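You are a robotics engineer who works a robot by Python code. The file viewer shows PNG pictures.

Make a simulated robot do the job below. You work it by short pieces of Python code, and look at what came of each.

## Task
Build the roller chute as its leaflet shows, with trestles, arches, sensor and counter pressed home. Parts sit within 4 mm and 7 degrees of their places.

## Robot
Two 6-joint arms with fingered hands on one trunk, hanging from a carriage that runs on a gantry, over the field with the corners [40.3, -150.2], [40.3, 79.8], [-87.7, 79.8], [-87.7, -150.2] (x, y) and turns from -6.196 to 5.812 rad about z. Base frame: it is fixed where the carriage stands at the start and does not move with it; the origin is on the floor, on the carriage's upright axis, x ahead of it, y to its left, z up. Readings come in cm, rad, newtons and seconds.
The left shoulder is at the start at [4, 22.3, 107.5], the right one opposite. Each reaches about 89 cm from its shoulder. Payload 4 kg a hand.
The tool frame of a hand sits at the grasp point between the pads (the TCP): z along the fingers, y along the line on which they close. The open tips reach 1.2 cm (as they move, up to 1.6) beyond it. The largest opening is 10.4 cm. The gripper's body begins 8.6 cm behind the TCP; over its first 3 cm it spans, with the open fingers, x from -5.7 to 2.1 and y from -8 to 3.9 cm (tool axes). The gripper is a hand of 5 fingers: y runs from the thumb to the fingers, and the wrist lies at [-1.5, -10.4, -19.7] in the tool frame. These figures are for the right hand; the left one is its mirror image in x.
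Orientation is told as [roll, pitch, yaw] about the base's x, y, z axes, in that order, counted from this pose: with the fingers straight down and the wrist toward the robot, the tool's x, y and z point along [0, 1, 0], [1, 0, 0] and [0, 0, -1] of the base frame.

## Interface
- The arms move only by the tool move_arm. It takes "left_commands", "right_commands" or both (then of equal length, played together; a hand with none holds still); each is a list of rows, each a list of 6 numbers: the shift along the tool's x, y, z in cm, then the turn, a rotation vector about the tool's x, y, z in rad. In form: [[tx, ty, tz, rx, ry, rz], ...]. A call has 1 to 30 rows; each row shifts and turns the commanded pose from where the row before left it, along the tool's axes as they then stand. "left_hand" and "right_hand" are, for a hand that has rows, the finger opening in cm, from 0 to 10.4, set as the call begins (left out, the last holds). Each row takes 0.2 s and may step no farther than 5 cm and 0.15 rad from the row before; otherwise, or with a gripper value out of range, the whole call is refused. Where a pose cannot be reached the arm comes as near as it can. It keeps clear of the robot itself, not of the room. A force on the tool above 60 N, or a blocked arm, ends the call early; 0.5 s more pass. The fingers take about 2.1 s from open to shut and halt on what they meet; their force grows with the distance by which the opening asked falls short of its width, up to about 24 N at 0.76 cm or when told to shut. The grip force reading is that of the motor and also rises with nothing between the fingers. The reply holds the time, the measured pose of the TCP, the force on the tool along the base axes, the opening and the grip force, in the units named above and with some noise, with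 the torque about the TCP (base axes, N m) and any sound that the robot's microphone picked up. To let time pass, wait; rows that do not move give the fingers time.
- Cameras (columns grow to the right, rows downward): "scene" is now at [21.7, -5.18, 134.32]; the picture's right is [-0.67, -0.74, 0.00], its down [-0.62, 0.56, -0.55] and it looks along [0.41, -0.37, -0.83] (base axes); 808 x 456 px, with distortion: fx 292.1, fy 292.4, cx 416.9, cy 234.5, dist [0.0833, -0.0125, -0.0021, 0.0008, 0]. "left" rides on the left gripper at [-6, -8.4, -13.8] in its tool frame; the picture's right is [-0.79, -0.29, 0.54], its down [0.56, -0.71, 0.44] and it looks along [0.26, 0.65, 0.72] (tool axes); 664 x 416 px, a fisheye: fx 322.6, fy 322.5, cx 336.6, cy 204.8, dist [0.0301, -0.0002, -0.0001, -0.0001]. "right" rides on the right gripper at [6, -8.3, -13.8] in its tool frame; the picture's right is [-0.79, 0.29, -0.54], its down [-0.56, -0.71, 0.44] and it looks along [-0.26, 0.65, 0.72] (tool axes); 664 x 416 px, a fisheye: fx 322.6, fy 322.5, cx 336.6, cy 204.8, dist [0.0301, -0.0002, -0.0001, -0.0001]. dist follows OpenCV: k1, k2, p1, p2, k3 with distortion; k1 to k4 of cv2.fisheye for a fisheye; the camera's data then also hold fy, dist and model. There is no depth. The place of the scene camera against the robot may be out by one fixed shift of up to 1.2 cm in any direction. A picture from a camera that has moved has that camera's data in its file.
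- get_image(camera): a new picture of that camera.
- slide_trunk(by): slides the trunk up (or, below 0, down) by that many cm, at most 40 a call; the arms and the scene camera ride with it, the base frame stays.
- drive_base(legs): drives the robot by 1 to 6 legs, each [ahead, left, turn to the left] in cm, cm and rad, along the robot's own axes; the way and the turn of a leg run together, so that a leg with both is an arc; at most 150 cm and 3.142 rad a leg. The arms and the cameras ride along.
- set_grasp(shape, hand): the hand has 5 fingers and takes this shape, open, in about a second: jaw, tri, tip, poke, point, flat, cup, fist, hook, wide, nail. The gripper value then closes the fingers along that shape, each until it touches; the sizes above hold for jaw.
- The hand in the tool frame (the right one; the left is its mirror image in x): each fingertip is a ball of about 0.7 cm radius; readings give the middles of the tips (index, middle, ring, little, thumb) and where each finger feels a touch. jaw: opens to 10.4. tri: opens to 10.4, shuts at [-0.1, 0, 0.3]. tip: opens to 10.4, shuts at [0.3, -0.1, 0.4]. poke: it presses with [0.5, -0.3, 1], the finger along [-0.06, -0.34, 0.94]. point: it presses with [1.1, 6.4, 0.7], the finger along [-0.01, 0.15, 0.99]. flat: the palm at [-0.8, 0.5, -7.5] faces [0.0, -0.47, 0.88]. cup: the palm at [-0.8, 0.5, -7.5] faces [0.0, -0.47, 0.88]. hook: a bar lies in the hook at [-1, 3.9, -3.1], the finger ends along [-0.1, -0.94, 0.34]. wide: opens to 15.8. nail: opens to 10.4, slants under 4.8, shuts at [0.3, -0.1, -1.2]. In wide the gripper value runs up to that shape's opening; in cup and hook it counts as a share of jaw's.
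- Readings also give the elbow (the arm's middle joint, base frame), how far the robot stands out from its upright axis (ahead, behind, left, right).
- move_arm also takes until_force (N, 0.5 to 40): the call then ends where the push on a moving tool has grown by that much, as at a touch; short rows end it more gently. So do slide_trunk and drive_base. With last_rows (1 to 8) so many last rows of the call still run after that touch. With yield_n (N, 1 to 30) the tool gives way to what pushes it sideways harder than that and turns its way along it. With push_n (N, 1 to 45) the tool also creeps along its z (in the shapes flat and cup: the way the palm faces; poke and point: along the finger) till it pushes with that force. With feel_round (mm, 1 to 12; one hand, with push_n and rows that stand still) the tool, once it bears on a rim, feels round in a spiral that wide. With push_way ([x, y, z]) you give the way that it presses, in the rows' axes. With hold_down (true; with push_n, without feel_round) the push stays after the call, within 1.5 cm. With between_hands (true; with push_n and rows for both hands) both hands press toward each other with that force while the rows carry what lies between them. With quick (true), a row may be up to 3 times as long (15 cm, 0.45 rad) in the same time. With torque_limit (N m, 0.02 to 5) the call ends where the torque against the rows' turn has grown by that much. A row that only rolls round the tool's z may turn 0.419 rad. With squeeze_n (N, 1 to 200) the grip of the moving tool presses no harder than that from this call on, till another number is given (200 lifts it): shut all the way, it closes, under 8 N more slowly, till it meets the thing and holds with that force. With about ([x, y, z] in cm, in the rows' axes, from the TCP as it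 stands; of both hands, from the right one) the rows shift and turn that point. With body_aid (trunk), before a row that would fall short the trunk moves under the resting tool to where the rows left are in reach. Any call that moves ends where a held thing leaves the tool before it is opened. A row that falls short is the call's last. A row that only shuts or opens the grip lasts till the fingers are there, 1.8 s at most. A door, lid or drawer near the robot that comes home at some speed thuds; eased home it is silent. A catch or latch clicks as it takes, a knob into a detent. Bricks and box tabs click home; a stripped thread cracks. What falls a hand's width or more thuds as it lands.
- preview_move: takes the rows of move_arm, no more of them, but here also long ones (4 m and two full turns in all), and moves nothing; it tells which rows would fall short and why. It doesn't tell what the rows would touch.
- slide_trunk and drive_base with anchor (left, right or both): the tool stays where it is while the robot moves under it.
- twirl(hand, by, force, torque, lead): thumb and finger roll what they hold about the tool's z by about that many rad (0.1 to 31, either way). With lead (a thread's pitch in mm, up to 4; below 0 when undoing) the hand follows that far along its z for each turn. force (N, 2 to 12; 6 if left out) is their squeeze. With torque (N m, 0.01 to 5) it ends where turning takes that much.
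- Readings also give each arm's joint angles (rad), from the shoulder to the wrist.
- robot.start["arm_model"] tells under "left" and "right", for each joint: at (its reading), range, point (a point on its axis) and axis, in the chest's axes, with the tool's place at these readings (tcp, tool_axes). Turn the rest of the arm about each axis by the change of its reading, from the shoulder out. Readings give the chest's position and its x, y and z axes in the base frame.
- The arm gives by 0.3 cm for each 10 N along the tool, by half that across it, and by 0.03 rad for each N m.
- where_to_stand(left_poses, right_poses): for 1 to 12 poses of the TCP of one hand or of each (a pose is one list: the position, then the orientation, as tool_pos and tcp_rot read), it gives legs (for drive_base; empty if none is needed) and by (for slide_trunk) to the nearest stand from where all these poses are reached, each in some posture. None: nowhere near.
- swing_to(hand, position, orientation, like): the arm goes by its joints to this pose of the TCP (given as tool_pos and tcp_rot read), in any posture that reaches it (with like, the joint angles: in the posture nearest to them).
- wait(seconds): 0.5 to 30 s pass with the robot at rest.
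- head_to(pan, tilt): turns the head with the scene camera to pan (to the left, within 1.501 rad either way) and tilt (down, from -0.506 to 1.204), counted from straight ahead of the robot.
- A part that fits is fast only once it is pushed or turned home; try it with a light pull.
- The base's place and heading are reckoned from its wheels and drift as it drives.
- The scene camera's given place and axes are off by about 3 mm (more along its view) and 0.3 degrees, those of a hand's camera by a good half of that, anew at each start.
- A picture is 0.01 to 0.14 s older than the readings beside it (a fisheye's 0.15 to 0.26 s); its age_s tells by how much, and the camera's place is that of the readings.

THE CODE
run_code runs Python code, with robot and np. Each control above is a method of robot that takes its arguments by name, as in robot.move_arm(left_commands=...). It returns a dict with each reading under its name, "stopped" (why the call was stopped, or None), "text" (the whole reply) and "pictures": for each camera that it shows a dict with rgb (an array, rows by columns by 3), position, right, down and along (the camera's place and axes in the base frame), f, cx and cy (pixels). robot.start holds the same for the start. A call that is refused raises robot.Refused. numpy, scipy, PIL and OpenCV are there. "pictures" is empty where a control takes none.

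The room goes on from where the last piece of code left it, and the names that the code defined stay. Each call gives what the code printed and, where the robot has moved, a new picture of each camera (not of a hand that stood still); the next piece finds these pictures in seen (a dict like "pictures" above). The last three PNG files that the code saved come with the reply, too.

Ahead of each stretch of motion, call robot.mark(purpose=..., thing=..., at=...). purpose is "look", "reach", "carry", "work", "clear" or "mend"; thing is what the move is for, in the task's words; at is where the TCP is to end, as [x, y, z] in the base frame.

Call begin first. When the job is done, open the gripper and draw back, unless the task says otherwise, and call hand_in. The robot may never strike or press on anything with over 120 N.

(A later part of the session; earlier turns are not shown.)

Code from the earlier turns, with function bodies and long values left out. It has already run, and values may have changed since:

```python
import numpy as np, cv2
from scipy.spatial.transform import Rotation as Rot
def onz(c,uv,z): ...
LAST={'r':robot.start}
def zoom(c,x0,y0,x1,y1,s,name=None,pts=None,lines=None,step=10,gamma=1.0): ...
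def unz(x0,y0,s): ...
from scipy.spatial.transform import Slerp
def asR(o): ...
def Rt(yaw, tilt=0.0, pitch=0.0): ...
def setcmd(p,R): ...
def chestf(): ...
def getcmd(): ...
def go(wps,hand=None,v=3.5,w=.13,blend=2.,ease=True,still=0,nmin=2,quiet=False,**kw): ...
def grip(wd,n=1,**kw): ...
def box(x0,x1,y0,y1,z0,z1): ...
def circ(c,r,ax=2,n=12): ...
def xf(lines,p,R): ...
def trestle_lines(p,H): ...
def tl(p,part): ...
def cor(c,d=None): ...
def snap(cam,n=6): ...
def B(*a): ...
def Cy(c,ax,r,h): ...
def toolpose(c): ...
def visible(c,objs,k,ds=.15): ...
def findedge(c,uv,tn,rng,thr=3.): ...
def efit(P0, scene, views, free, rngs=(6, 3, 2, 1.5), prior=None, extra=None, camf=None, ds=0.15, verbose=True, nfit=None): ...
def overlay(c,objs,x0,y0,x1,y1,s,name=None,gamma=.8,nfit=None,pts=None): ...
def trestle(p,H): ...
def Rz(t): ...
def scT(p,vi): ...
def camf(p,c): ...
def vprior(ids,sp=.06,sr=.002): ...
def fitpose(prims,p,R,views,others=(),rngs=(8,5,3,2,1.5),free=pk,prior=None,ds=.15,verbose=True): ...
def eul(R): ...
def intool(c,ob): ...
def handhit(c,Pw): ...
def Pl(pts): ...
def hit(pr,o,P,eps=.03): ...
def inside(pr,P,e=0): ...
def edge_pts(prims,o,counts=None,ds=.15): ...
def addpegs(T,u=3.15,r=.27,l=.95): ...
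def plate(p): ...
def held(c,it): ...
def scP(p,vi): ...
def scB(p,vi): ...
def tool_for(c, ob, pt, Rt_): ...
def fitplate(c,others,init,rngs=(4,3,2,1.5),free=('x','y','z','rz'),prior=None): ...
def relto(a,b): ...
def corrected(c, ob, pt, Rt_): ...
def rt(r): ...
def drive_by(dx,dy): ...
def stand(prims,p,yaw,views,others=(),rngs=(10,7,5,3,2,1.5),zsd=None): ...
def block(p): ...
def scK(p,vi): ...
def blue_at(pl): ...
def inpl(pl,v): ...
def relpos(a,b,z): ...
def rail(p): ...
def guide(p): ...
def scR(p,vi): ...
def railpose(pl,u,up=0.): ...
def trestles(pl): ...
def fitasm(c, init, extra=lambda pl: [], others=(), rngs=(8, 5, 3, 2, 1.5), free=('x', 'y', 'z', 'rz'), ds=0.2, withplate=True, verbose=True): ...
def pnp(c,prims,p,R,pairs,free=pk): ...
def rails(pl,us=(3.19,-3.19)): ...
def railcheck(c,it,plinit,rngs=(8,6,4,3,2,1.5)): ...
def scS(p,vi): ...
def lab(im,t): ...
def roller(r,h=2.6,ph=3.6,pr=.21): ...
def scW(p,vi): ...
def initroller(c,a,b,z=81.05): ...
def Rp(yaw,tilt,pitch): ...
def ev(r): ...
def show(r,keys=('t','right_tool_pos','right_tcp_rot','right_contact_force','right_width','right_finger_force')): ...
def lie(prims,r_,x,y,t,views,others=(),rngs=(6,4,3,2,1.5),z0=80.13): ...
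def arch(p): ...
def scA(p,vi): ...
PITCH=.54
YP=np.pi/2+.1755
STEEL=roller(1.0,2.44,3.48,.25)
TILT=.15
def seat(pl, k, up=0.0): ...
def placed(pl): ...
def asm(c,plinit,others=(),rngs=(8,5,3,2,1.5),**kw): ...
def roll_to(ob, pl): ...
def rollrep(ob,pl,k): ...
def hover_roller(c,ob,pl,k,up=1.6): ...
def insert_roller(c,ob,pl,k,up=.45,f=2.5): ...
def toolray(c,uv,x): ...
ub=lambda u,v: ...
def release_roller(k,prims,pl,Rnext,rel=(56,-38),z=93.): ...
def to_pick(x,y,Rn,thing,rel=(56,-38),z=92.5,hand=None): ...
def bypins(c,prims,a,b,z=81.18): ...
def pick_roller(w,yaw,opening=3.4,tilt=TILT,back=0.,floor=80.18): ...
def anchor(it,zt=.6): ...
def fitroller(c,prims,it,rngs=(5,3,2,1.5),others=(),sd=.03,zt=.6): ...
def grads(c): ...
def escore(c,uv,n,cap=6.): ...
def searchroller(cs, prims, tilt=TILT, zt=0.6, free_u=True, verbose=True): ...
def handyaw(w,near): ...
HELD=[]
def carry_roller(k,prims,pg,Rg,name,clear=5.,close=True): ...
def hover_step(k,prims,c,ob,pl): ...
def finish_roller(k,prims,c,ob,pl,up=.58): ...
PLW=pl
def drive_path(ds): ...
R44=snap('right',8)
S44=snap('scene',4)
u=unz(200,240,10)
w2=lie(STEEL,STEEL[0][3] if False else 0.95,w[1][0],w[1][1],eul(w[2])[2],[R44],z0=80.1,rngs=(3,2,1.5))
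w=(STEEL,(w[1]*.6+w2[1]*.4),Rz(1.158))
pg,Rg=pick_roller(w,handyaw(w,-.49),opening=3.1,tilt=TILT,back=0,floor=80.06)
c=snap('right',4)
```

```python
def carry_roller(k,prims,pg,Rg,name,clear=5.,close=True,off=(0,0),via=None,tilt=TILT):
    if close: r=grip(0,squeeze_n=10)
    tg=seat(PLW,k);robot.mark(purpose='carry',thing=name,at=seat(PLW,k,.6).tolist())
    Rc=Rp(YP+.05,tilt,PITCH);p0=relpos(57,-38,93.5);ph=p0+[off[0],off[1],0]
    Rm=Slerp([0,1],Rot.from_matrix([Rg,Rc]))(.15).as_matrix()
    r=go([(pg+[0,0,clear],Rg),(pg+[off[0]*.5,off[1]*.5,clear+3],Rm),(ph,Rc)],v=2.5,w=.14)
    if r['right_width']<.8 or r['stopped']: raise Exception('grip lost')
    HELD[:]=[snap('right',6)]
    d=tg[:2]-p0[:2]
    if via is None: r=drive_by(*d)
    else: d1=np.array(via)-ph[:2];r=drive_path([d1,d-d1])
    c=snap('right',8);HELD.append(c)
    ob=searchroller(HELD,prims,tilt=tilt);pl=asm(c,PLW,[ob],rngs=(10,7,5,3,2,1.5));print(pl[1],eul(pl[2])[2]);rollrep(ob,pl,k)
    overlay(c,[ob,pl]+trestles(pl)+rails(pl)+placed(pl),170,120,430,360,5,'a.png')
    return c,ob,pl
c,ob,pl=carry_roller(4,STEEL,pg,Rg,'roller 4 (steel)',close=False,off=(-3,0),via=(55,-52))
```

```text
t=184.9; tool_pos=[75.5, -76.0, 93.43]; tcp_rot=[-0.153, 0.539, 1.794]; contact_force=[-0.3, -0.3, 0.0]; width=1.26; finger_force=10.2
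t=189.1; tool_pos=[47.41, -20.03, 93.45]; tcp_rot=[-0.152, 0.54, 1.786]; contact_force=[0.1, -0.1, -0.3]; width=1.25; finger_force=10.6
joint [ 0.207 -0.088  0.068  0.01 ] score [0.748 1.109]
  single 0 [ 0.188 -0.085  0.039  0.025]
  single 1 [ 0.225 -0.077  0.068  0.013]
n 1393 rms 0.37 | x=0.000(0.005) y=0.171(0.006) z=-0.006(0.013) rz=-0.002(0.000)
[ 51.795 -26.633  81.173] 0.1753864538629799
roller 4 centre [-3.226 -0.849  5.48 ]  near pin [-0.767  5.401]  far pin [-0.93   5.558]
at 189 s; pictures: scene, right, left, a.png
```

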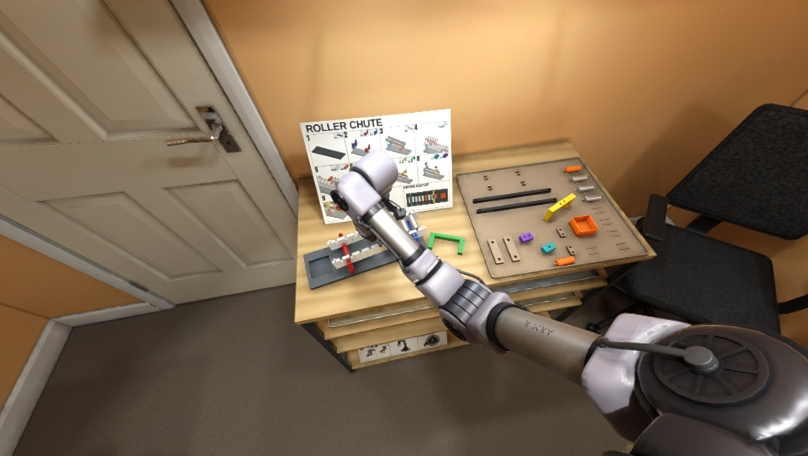

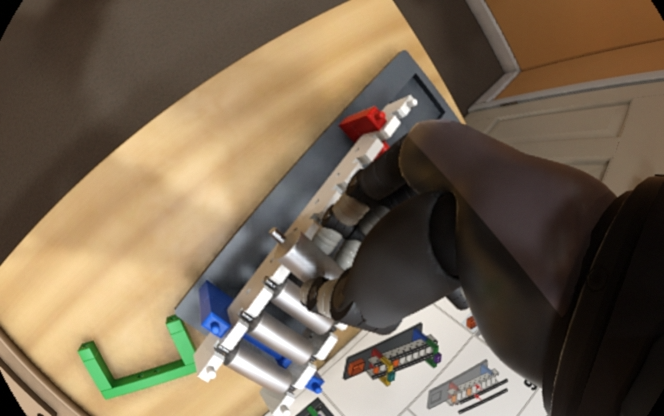

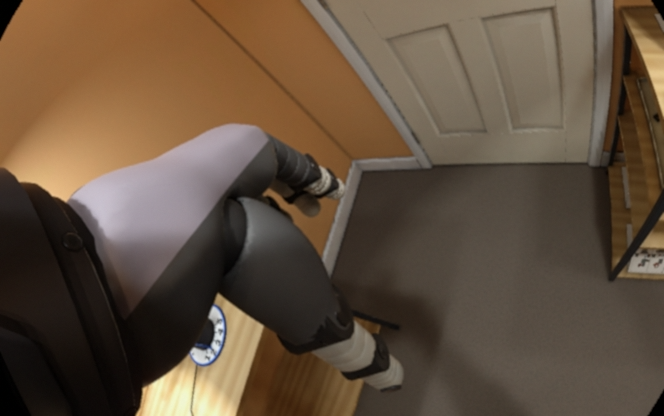

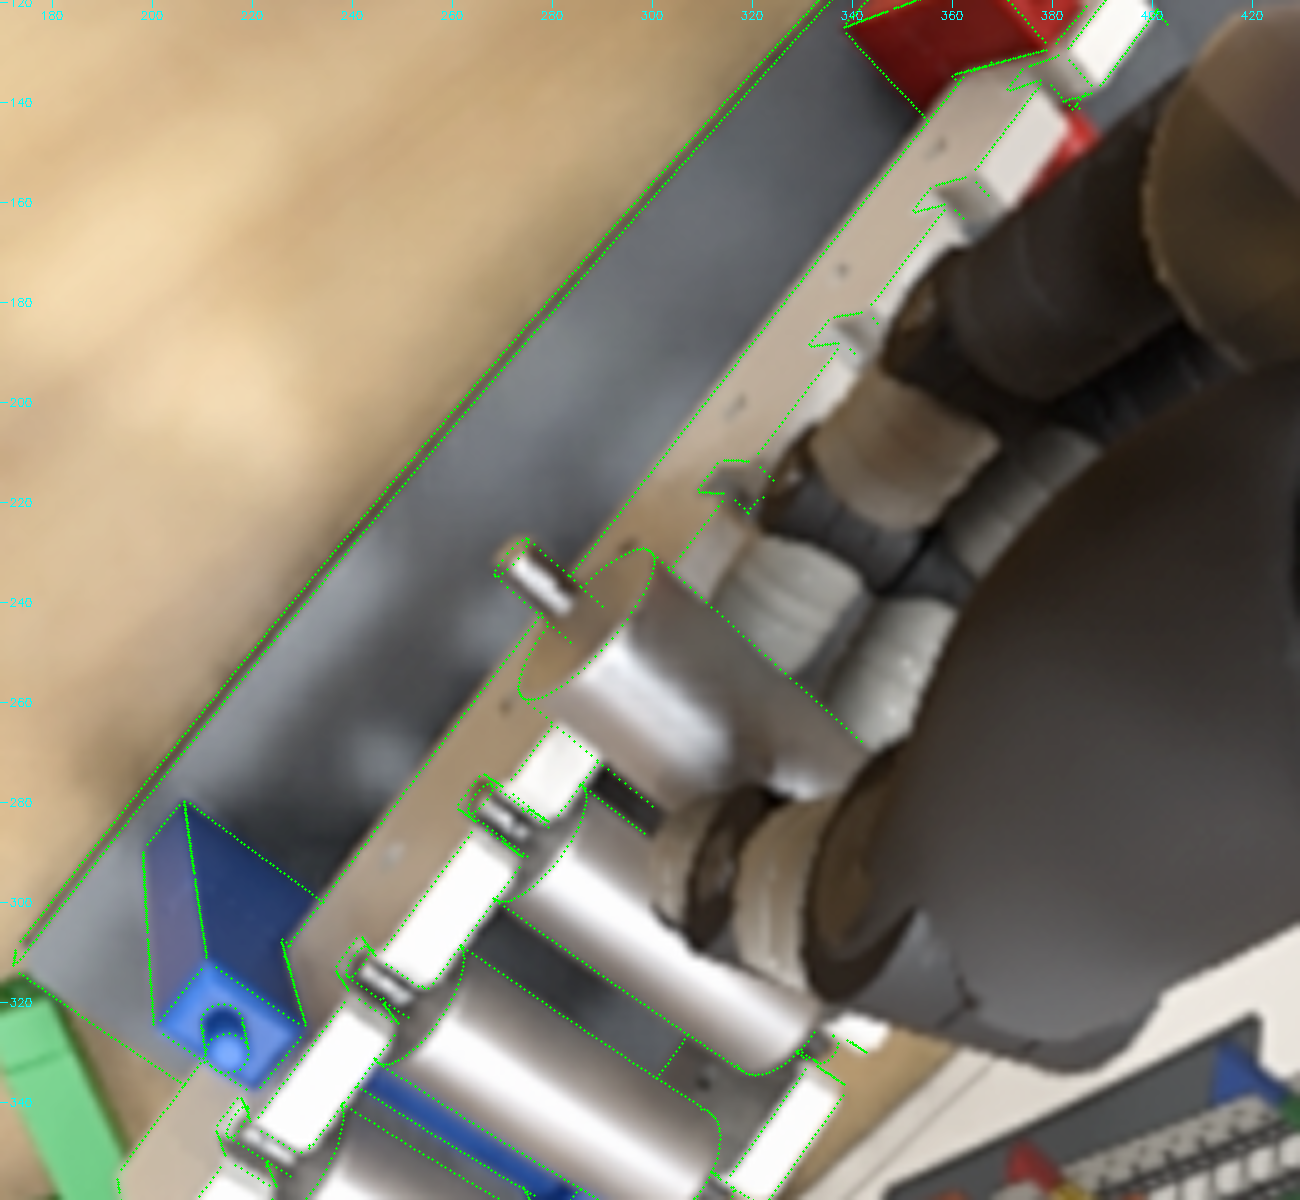

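```python
c,ob,pl=hover_step(4,STEEL,c,ob,pl)
```

```text
t=190.3; tool_pos=[50.53, -18.99, 89.58]; tcp_rot=[-0.119, 0.538, 1.824]; contact_force=[0.2, 0.1, 0.5]; width=1.22; finger_force=10.3
joint [ 0.206 -0.081  0.063  0.008] score [1.084 1.25 ]
  single 0 [ 0.22  -0.09   0.075  0.009]
  single 1 [ 0.172 -0.039  0.027  0.009]
n 1489 rms 0.37 | x=0.188(0.003) y=-0.244(0.006) z=-0.095(0.010) rz=0.001(0.000)
[ 51.998 -26.875  81.078] 0.17686849353868342
roller 4 centre [-0.023  0.191  1.663]  near pin [0.189 1.661]  far pin [0.193 1.665]
at 190 s; pictures: scene, right, a.png
```

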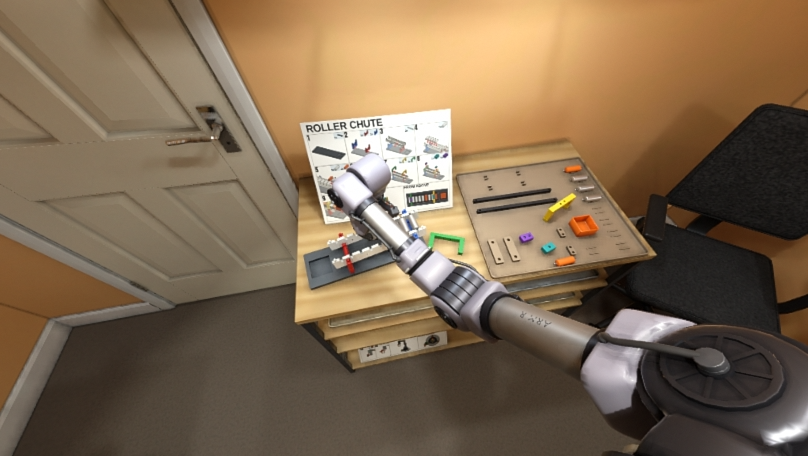

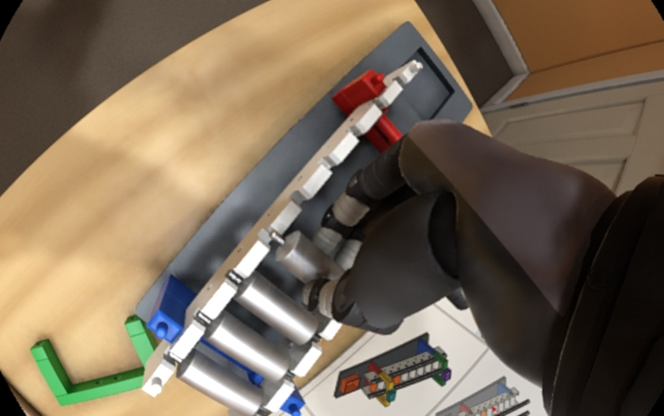

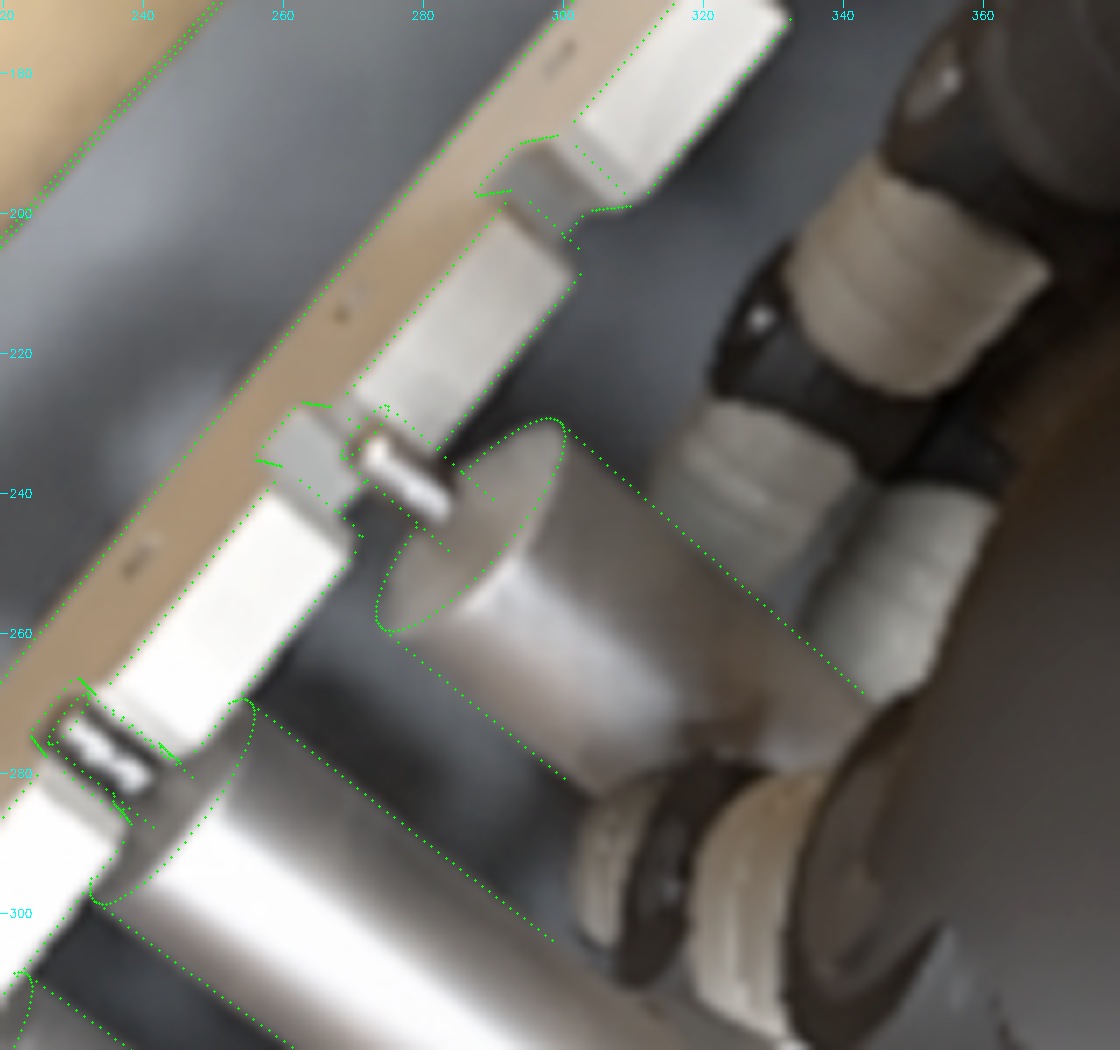

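```python
c,ob,pl,ok=finish_roller(4,STEEL,c,ob,pl);print(ok)
```

```text
t=191.6; tool_pos=[50.43, -19.29, 88.52]; tcp_rot=[-0.119, 0.538, 1.823]; contact_force=[0.8, -0.6, -0.3]; width=1.22; finger_force=10.3
roller 4 centre [-0.004 -0.089  0.589]  near pin [-0.091  0.586]  far pin [-0.087  0.592]
True
at 192 s; pictures: scene, right, b.png
```

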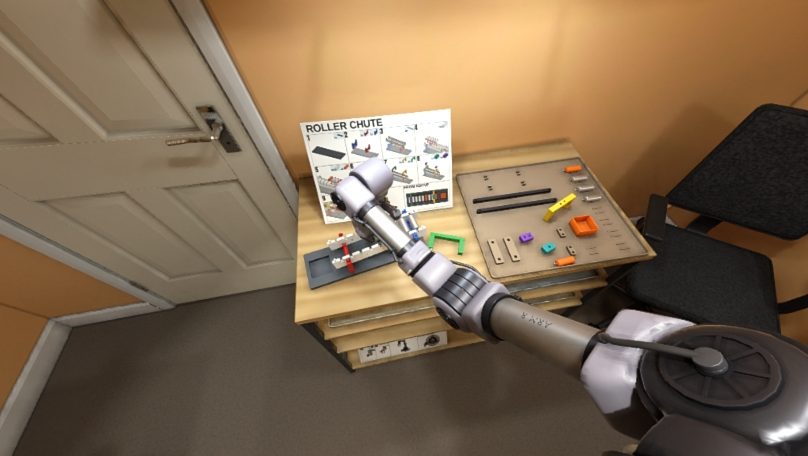

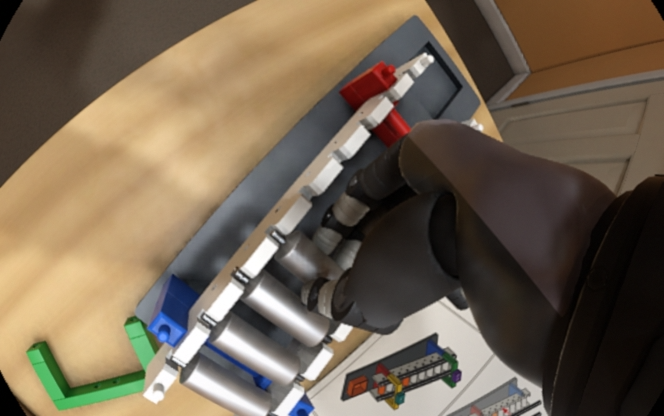

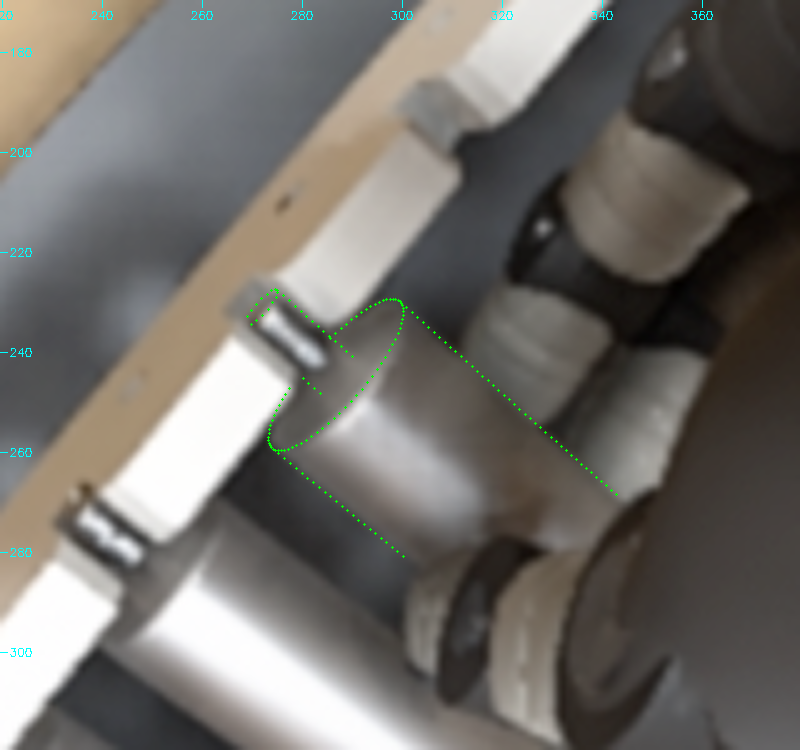

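```python
c,pl=release_roller(4,STEEL,pl,None);PLW=pl
```

```text
t=193.1; tool_pos=[50.32, -19.23, 88.48]; tcp_rot=[-0.119, 0.538, 1.823]; contact_force=[-1.1, 0.9, 1.2]; width=2.7; finger_force=0.0
[[0.64, 2.13, 0.42], [-0.99, 1.95, 0.43], [-2.48, -0.64, -5.63], [-4.21, -0.77, -6.3], [0.05, -2.09, 0.27]] [('right_touch', [None, None, None, None, [0.28, -2.38, 1.24]])]
t=194.2; tool_pos=[49.95, -18.09, 93.01]; tcp_rot=[-0.121, 0.535, 1.822]; contact_force=[-0.3, -0.2, 0.5]; width=2.47; finger_force=0.1
n 1562 rms 0.38 | x=-0.133(0.004) y=-0.050(0.006) z=0.328(0.012) rz=0.001(0.000)
n 286 rms 0.31 | x=0.007(0.011) y=0.007(0.006) rz=0.003(0.004)
roller 4 centre [0.008 0.005 0.001]  near pin [-0.005 -0.001]  far pin [0.016 0.002]
at 194 s; pictures: scene, right, a.png
```

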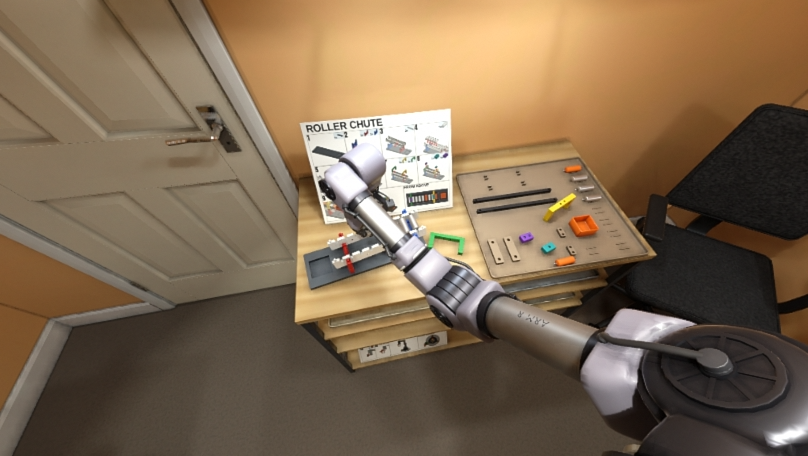

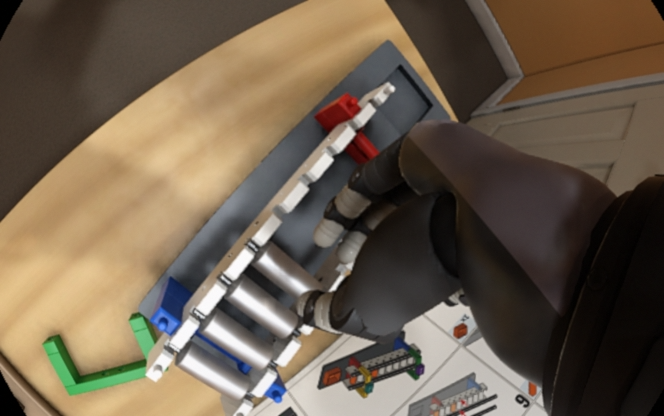

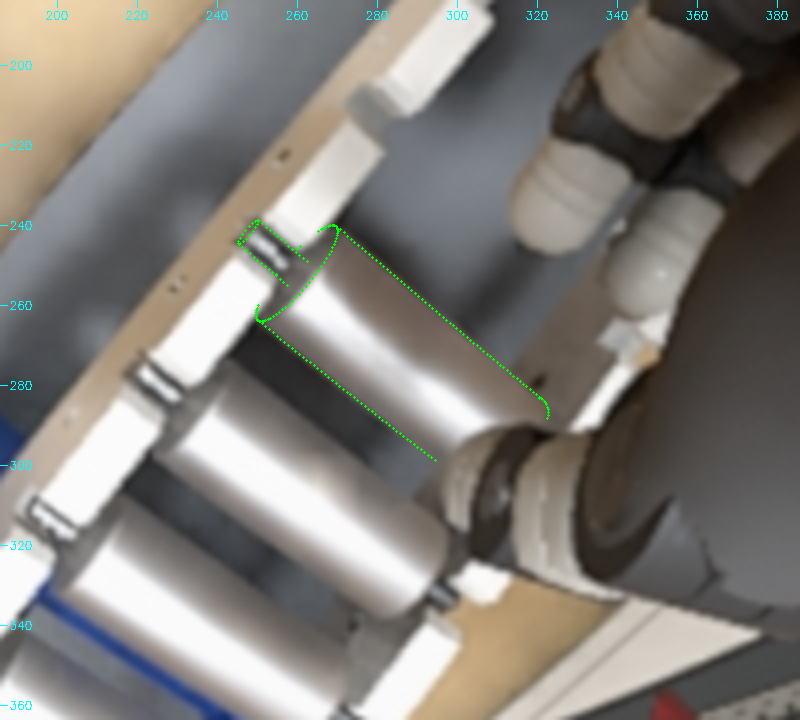

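```python
R45=to_pick(55.5,-89.2,Rp(-.015,TILT,0),'roller 5 (steel)',hand=2.9)
zoom(R45,0,0,664,416,2,'s.png',step=20);zoom(R45,190,200,330,340,8,'a.png')
```

```text
t=197.5; tool_pos=[49.81, -20.87, 92.91]; tcp_rot=[-0.148, 0.002, -0.011]; contact_force=[-0.1, 0.5, -0.1]; width=2.63; finger_force=0.1
t=201.5; tool_pos=[54.88, -88.7, 93.02]; tcp_rot=[-0.149, 0.002, -0.009]; contact_force=[-0.6, 0.2, 0.5]; width=2.63; finger_force=0.1
at 201 s; pictures: scene, right, left, s.png, a.png
```

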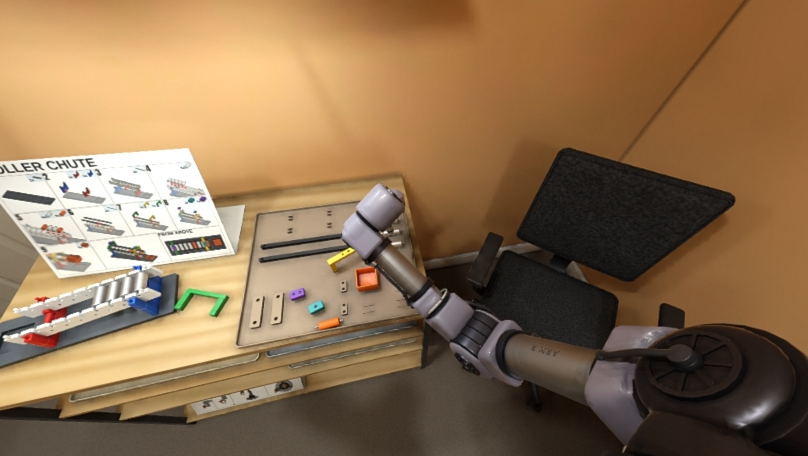

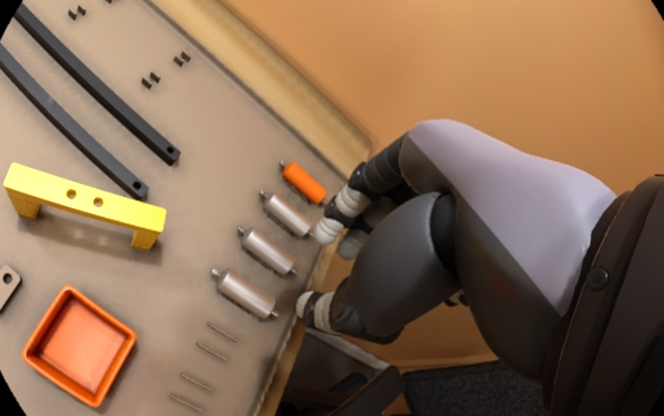

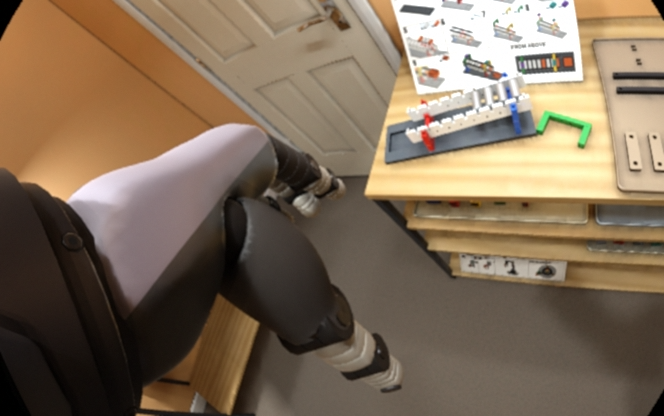

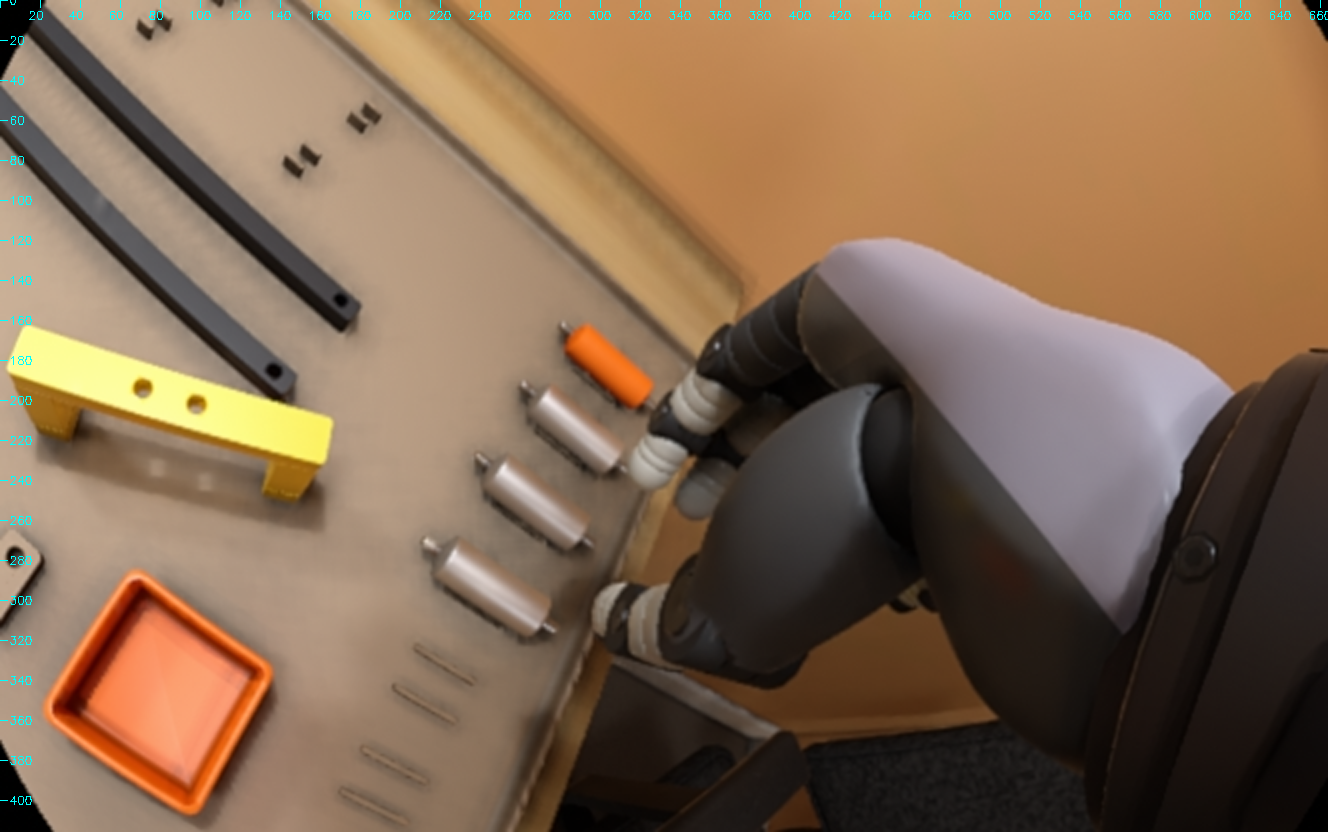

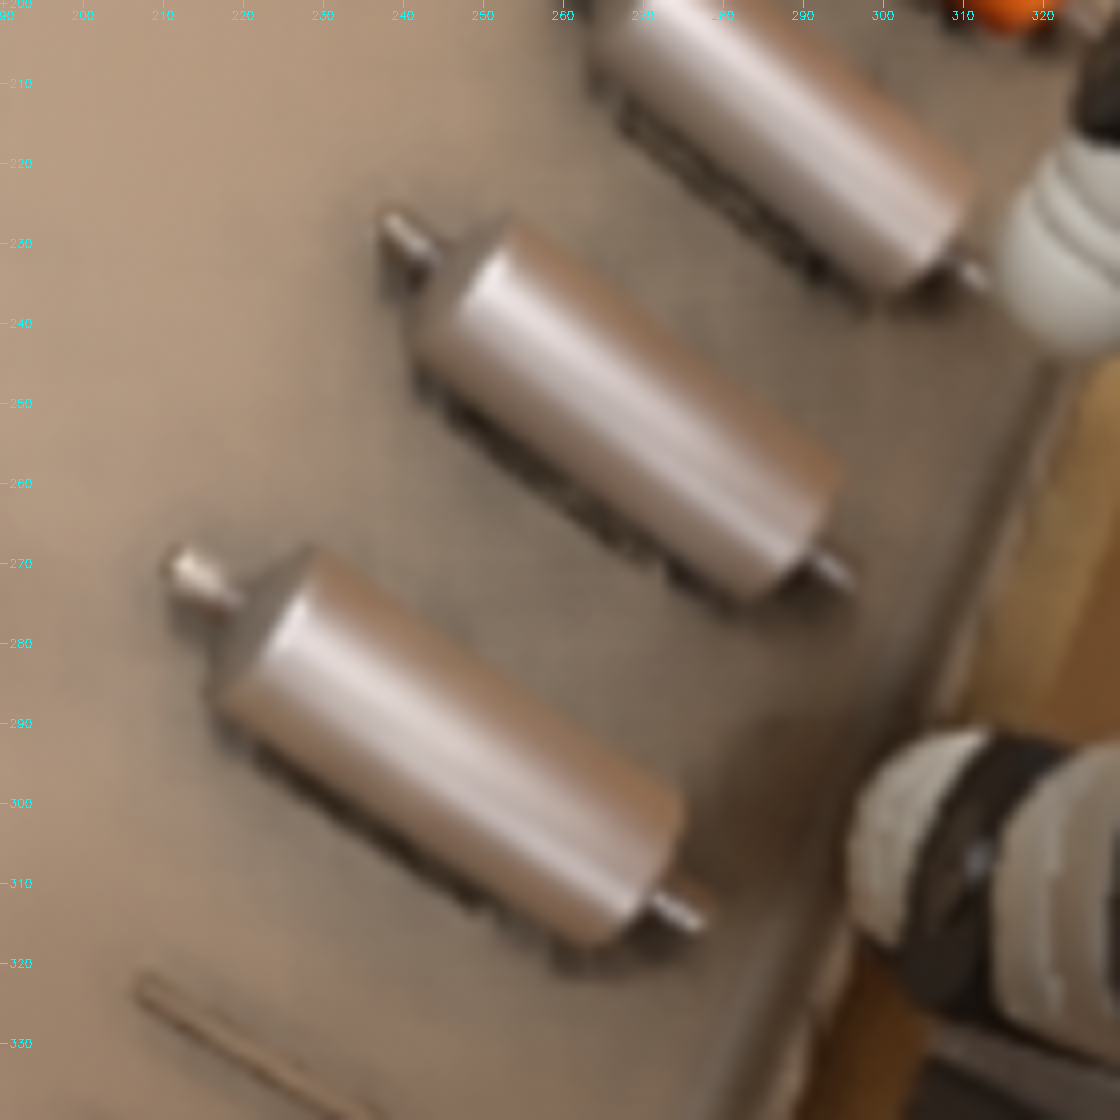

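```python
u=unz(190,200,8)
w=bypins(R45,STEEL,u(172,562),u(706,918));wn=bypins(R45,STEEL,u(384,220),u(853,575))
print(w[1],handyaw(w,0),wn[1],handyaw(wn,0))
overlay(R45,[w,wn],190,200,330,340,8,'a.png');print(LAST['r']['right_fingertips'])
```

```text
pins [ 55.801 -85.536  81.18 ] [ 55.757 -92.546  81.18 ] len 7.01
pins [ 60.443 -85.627  81.18 ] [ 60.353 -92.554  81.18 ] len 6.93
[ 55.779 -89.041  81.18 ] -0.0062548930224133326 [ 60.398 -89.09   81.18 ] -0.013014280765211383
[[0.64, 2.18, 0.39], [-0.97, 2.21, 0.34], [-2.48, -0.64, -5.63], [-4.16, -0.95, -6.22], [0.03, -2.27, 0.36]]
at 201 s; pictures: a.png
```

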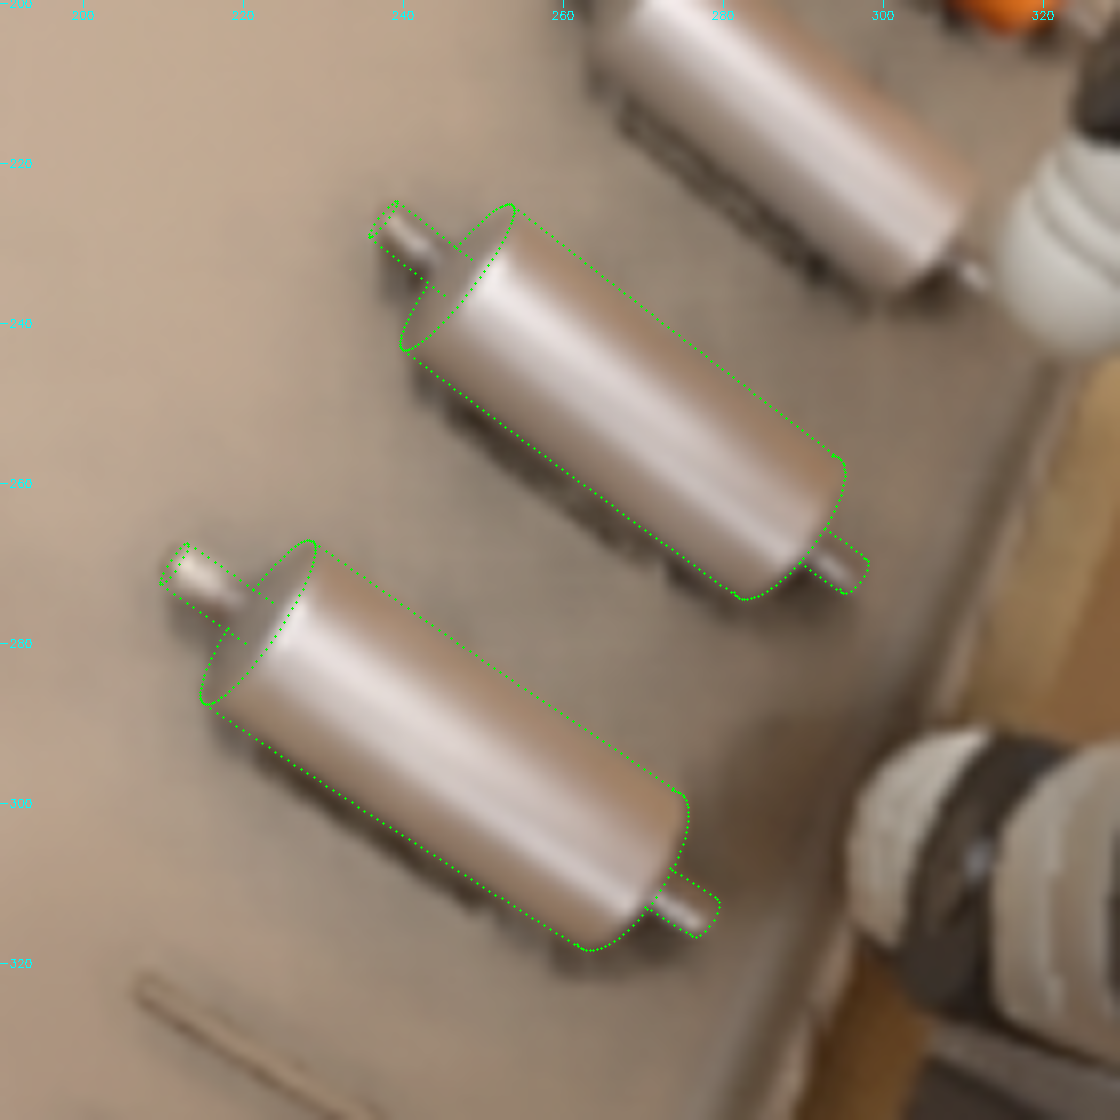

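```python
pg,Rg=pick_roller(w,-.01,opening=None,tilt=TILT,back=.17,floor=80.18);print(pg,LAST['r']['right_touch'],LAST['r']['stopped'])
```

```text
t=204.1; tool_pos=[55.66, -88.7, 82.13]; tcp_rot=[-0.149, 0.001, -0.009]; contact_force=[0.2, -0.2, 1.7]; width=2.71; finger_force=0.0
   >> ["stopped in row 2 (right hand): the force on the tool changed by as much as was asked; the commanded pose now lies on the row's line, as far along as the tool got"]
[ 55.64  -88.93   81.705] [None, [-0.95, 3.88, 0.1], None, None, None] stopped in row 2 (right hand): the force on the tool changed by as much as was asked; the commanded pose now lies on the row's line, as far along as the tool got
at 204 s; pictures: scene, right
```

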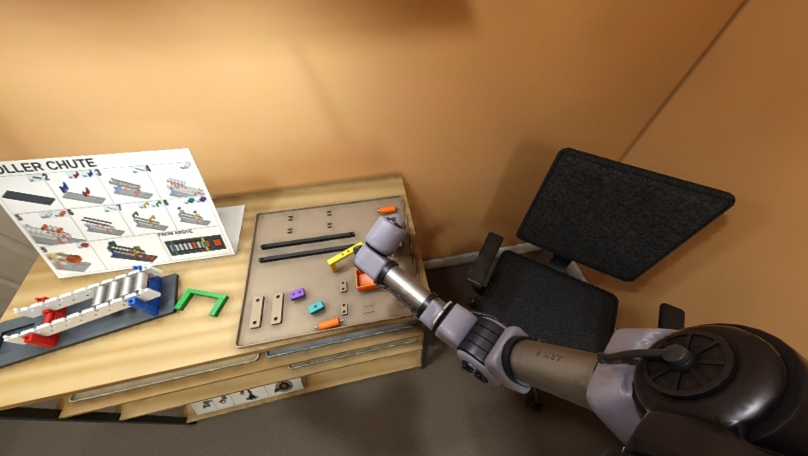

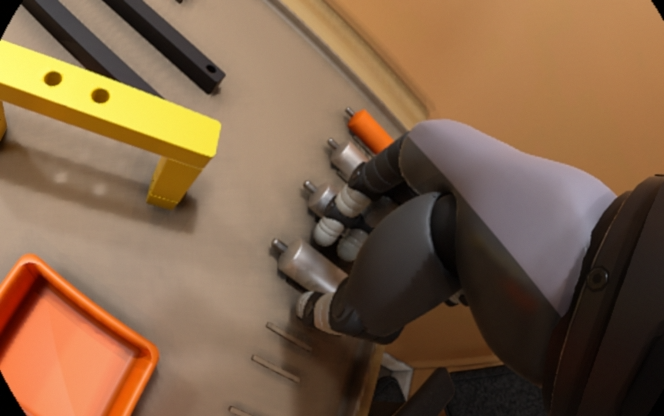

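```python
pg=pg+[0,0.03,0]
r=go([(getcmd()[0]+[0,0,-.02],Rg),(pg,Rg)],v=.2,hand=2.15,until_force=5,ease=False,blend=0);print(r['right_touch'],r['right_fingertips'])
if not r['stopped']: r=grip(0,squeeze_n=10)
c=snap('right',4);zoom(c,220,150,420,350,5,'a.png')
```

```text
t=205.5; tool_pos=[55.57, -88.96, 81.9]; tcp_rot=[-0.149, 0.004, -0.009]; contact_force=[-2.3, 0.7, 0.9]; width=2.1; finger_force=3.6
   >> ["stopped in row 3 (right hand): the force on the tool changed by as much as was asked; the commanded pose now lies on the row's line, as far along as the tool got"]
[None, None, None, None, [0.07, -0.97, 0.4]] [[0.74, 1.66, 0.24], [-0.97, 1.66, 0.35], [-2.68, -0.6, -6.28], [-4.16, -0.97, -6.84], [-0.1, -1.79, 0.25]]
at 206 s; pictures: scene, right, a.png
```

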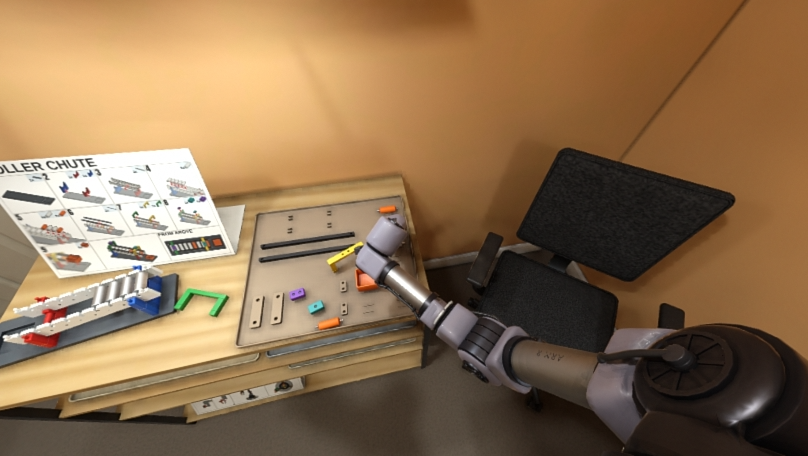

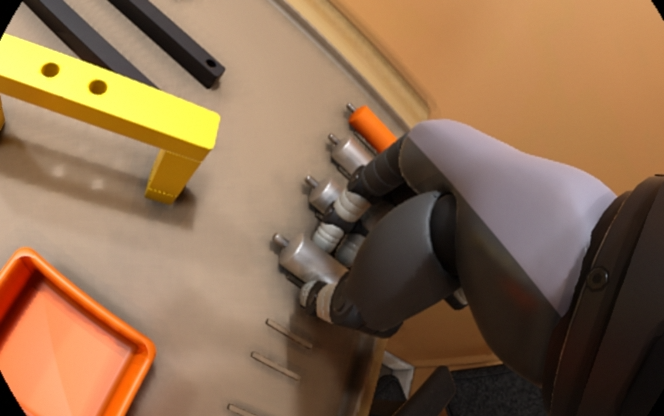

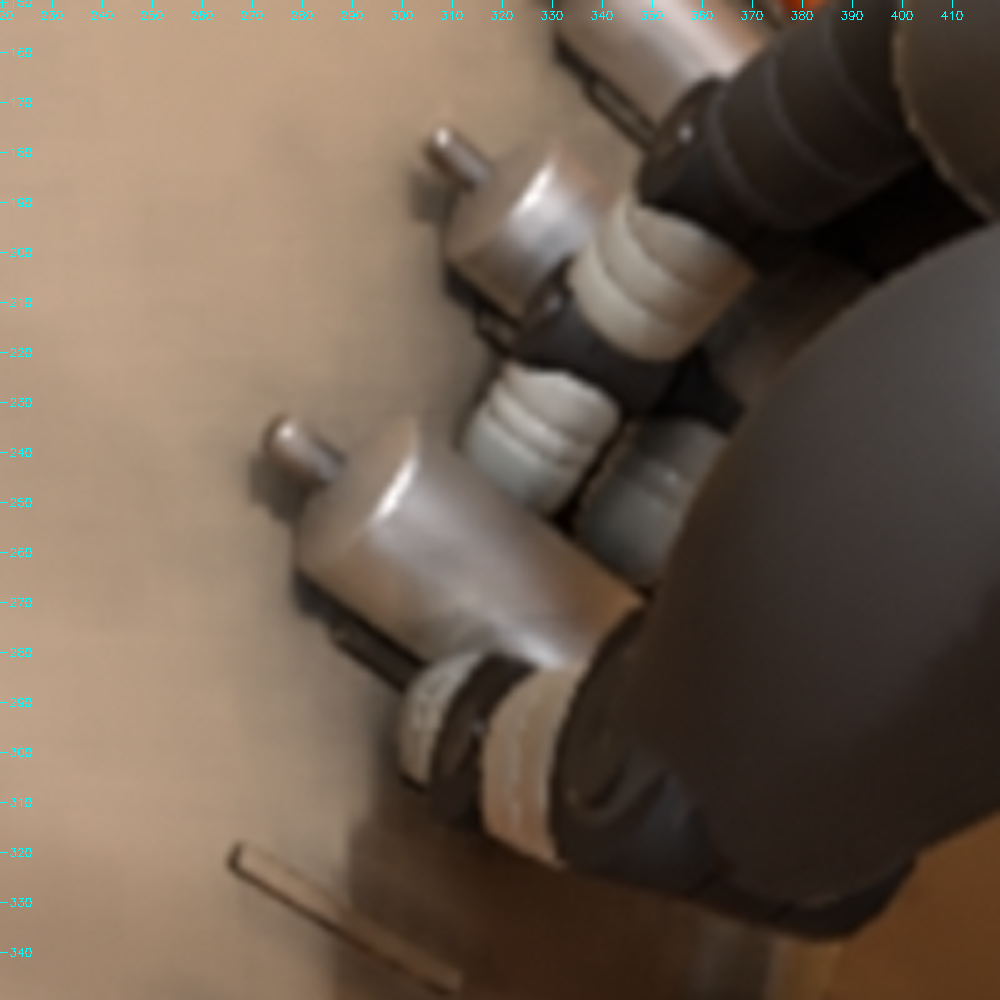

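```python
pg=np.array([55.5,pg[1],81.70])
r=go([(pg,Rg)],v=.2,until_force=6,ease=False,blend=0);print(r['right_touch'])
r=grip(0,squeeze_n=10)
t=r['right_touch'];print(t)
assert t[0] and t[1] and t[4] and r['right_tool_pos'][2]<81.85
c,ob,pl=carry_roller(5,STEEL,pg,Rg,'roller 5 (steel)',close=False)
```

```text
t=206.5; tool_pos=[55.55, -88.98, 81.87]; tcp_rot=[-0.151, -0.005, -0.008]; contact_force=[0.7, 0.4, 1.0]; width=2.15; finger_force=0.1
   >> ['stopped in row 2 (right hand): the held thing left the tool; the commanded pose is now the measured one']
Traceback (most recent call last):
  File "code100", line 2, in <module>
    r=go([(pg,Rg)],v=.2,until_force=6,ease=False,blend=0);print(r['right_touch'])
                                                                ~^^^^^^^^^^^^^^^
KeyError: 'right_touch'
at 207 s; pictures: scene
```

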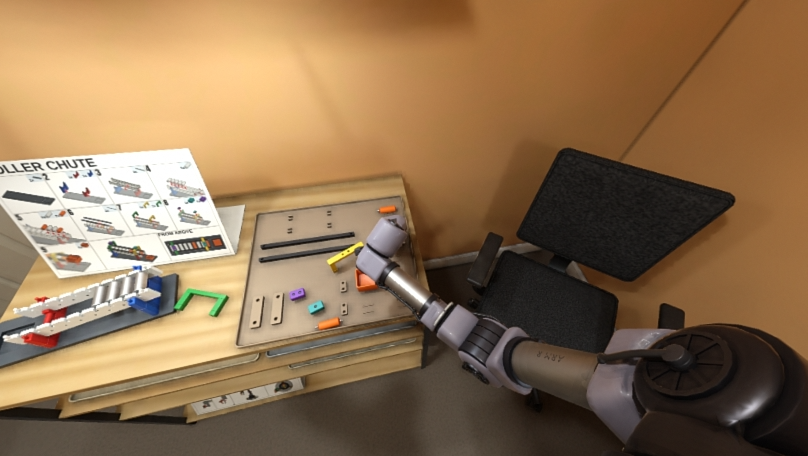

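```python
pg=np.array([55.55,pg[1],81.69])
r=go([(pg,Rg)],v=.2,until_force=6,ease=False,blend=0,nmin=1);print(r.get('right_touch'))
r=grip(0,squeeze_n=10)
t=r.get('right_touch');print(t)
assert t[0] and t[1] and t[4] and r['right_tool_pos'][2]<81.85
c,ob,pl=carry_roller(5,STEEL,pg,Rg,'roller 5 (steel)',close=False)
```

```text
t=207.3; tool_pos=[55.77, -88.79, 81.82]; tcp_rot=[-0.148, -0.001, -0.01]; contact_force=[-2.4, -0.3, 2.4]; width=2.22; finger_force=0.2
[None, [-0.96, 3.73, -0.15], None, None, None]
t=208.4; tool_pos=[55.8, -88.8, 81.81]; tcp_rot=[-0.147, 0.004, -0.01]; contact_force=[-0.5, 0.6, 2.9]; width=1.41; finger_force=10.2
[[0.74, 1.39, 0.42], [-1.02, 1.39, 0.38], [-2.56, -0.65, -5.74], [-4.15, -0.91, -6.35], [-0.02, -1.61, 0.36]] [('right_touch', [[0.81, 1.12, 0.58], [-0.92, 0.89, 0.39], None, None, [0.0, -1.13, 0.27]])]
[[0.81, 1.12, 0.58], [-0.92, 0.89, 0.39], None, None, [0.0, -1.13, 0.27]]
t=212.3; tool_pos=[55.72, -87.71, 93.52]; tcp_rot=[-0.149, 0.539, 1.798]; contact_force=[0.0, -0.4, 0.3]; width=1.28; finger_force=9.9
t=216.4; tool_pos=[50.21, -16.52, 93.59]; tcp_rot=[-0.149, 0.539, 1.798]; contact_force=[0.0, 0.8, 0.0]; width=1.23; finger_force=10.1
joint [-0.317  0.065  0.012 -0.014] score [1.111 1.47 ]
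  single 0 [-0.364  0.09   0.005 -0.026]
  single 1 [-0.3    0.045  0.019 -0.01 ]
n 1592 rms 0.38 | x=0.042(0.004) y=-0.015(0.006) z=-0.460(0.012) rz=0.001(0.000)
[ 51.869 -26.764  81.1  ] 0.17762056621675756
roller 5 centre [ 0.619 -0.435  5.789]  near pin [-0.573  5.72 ]  far pin [-0.297  5.857]
at 216 s; pictures: scene, right, left, a.png
```

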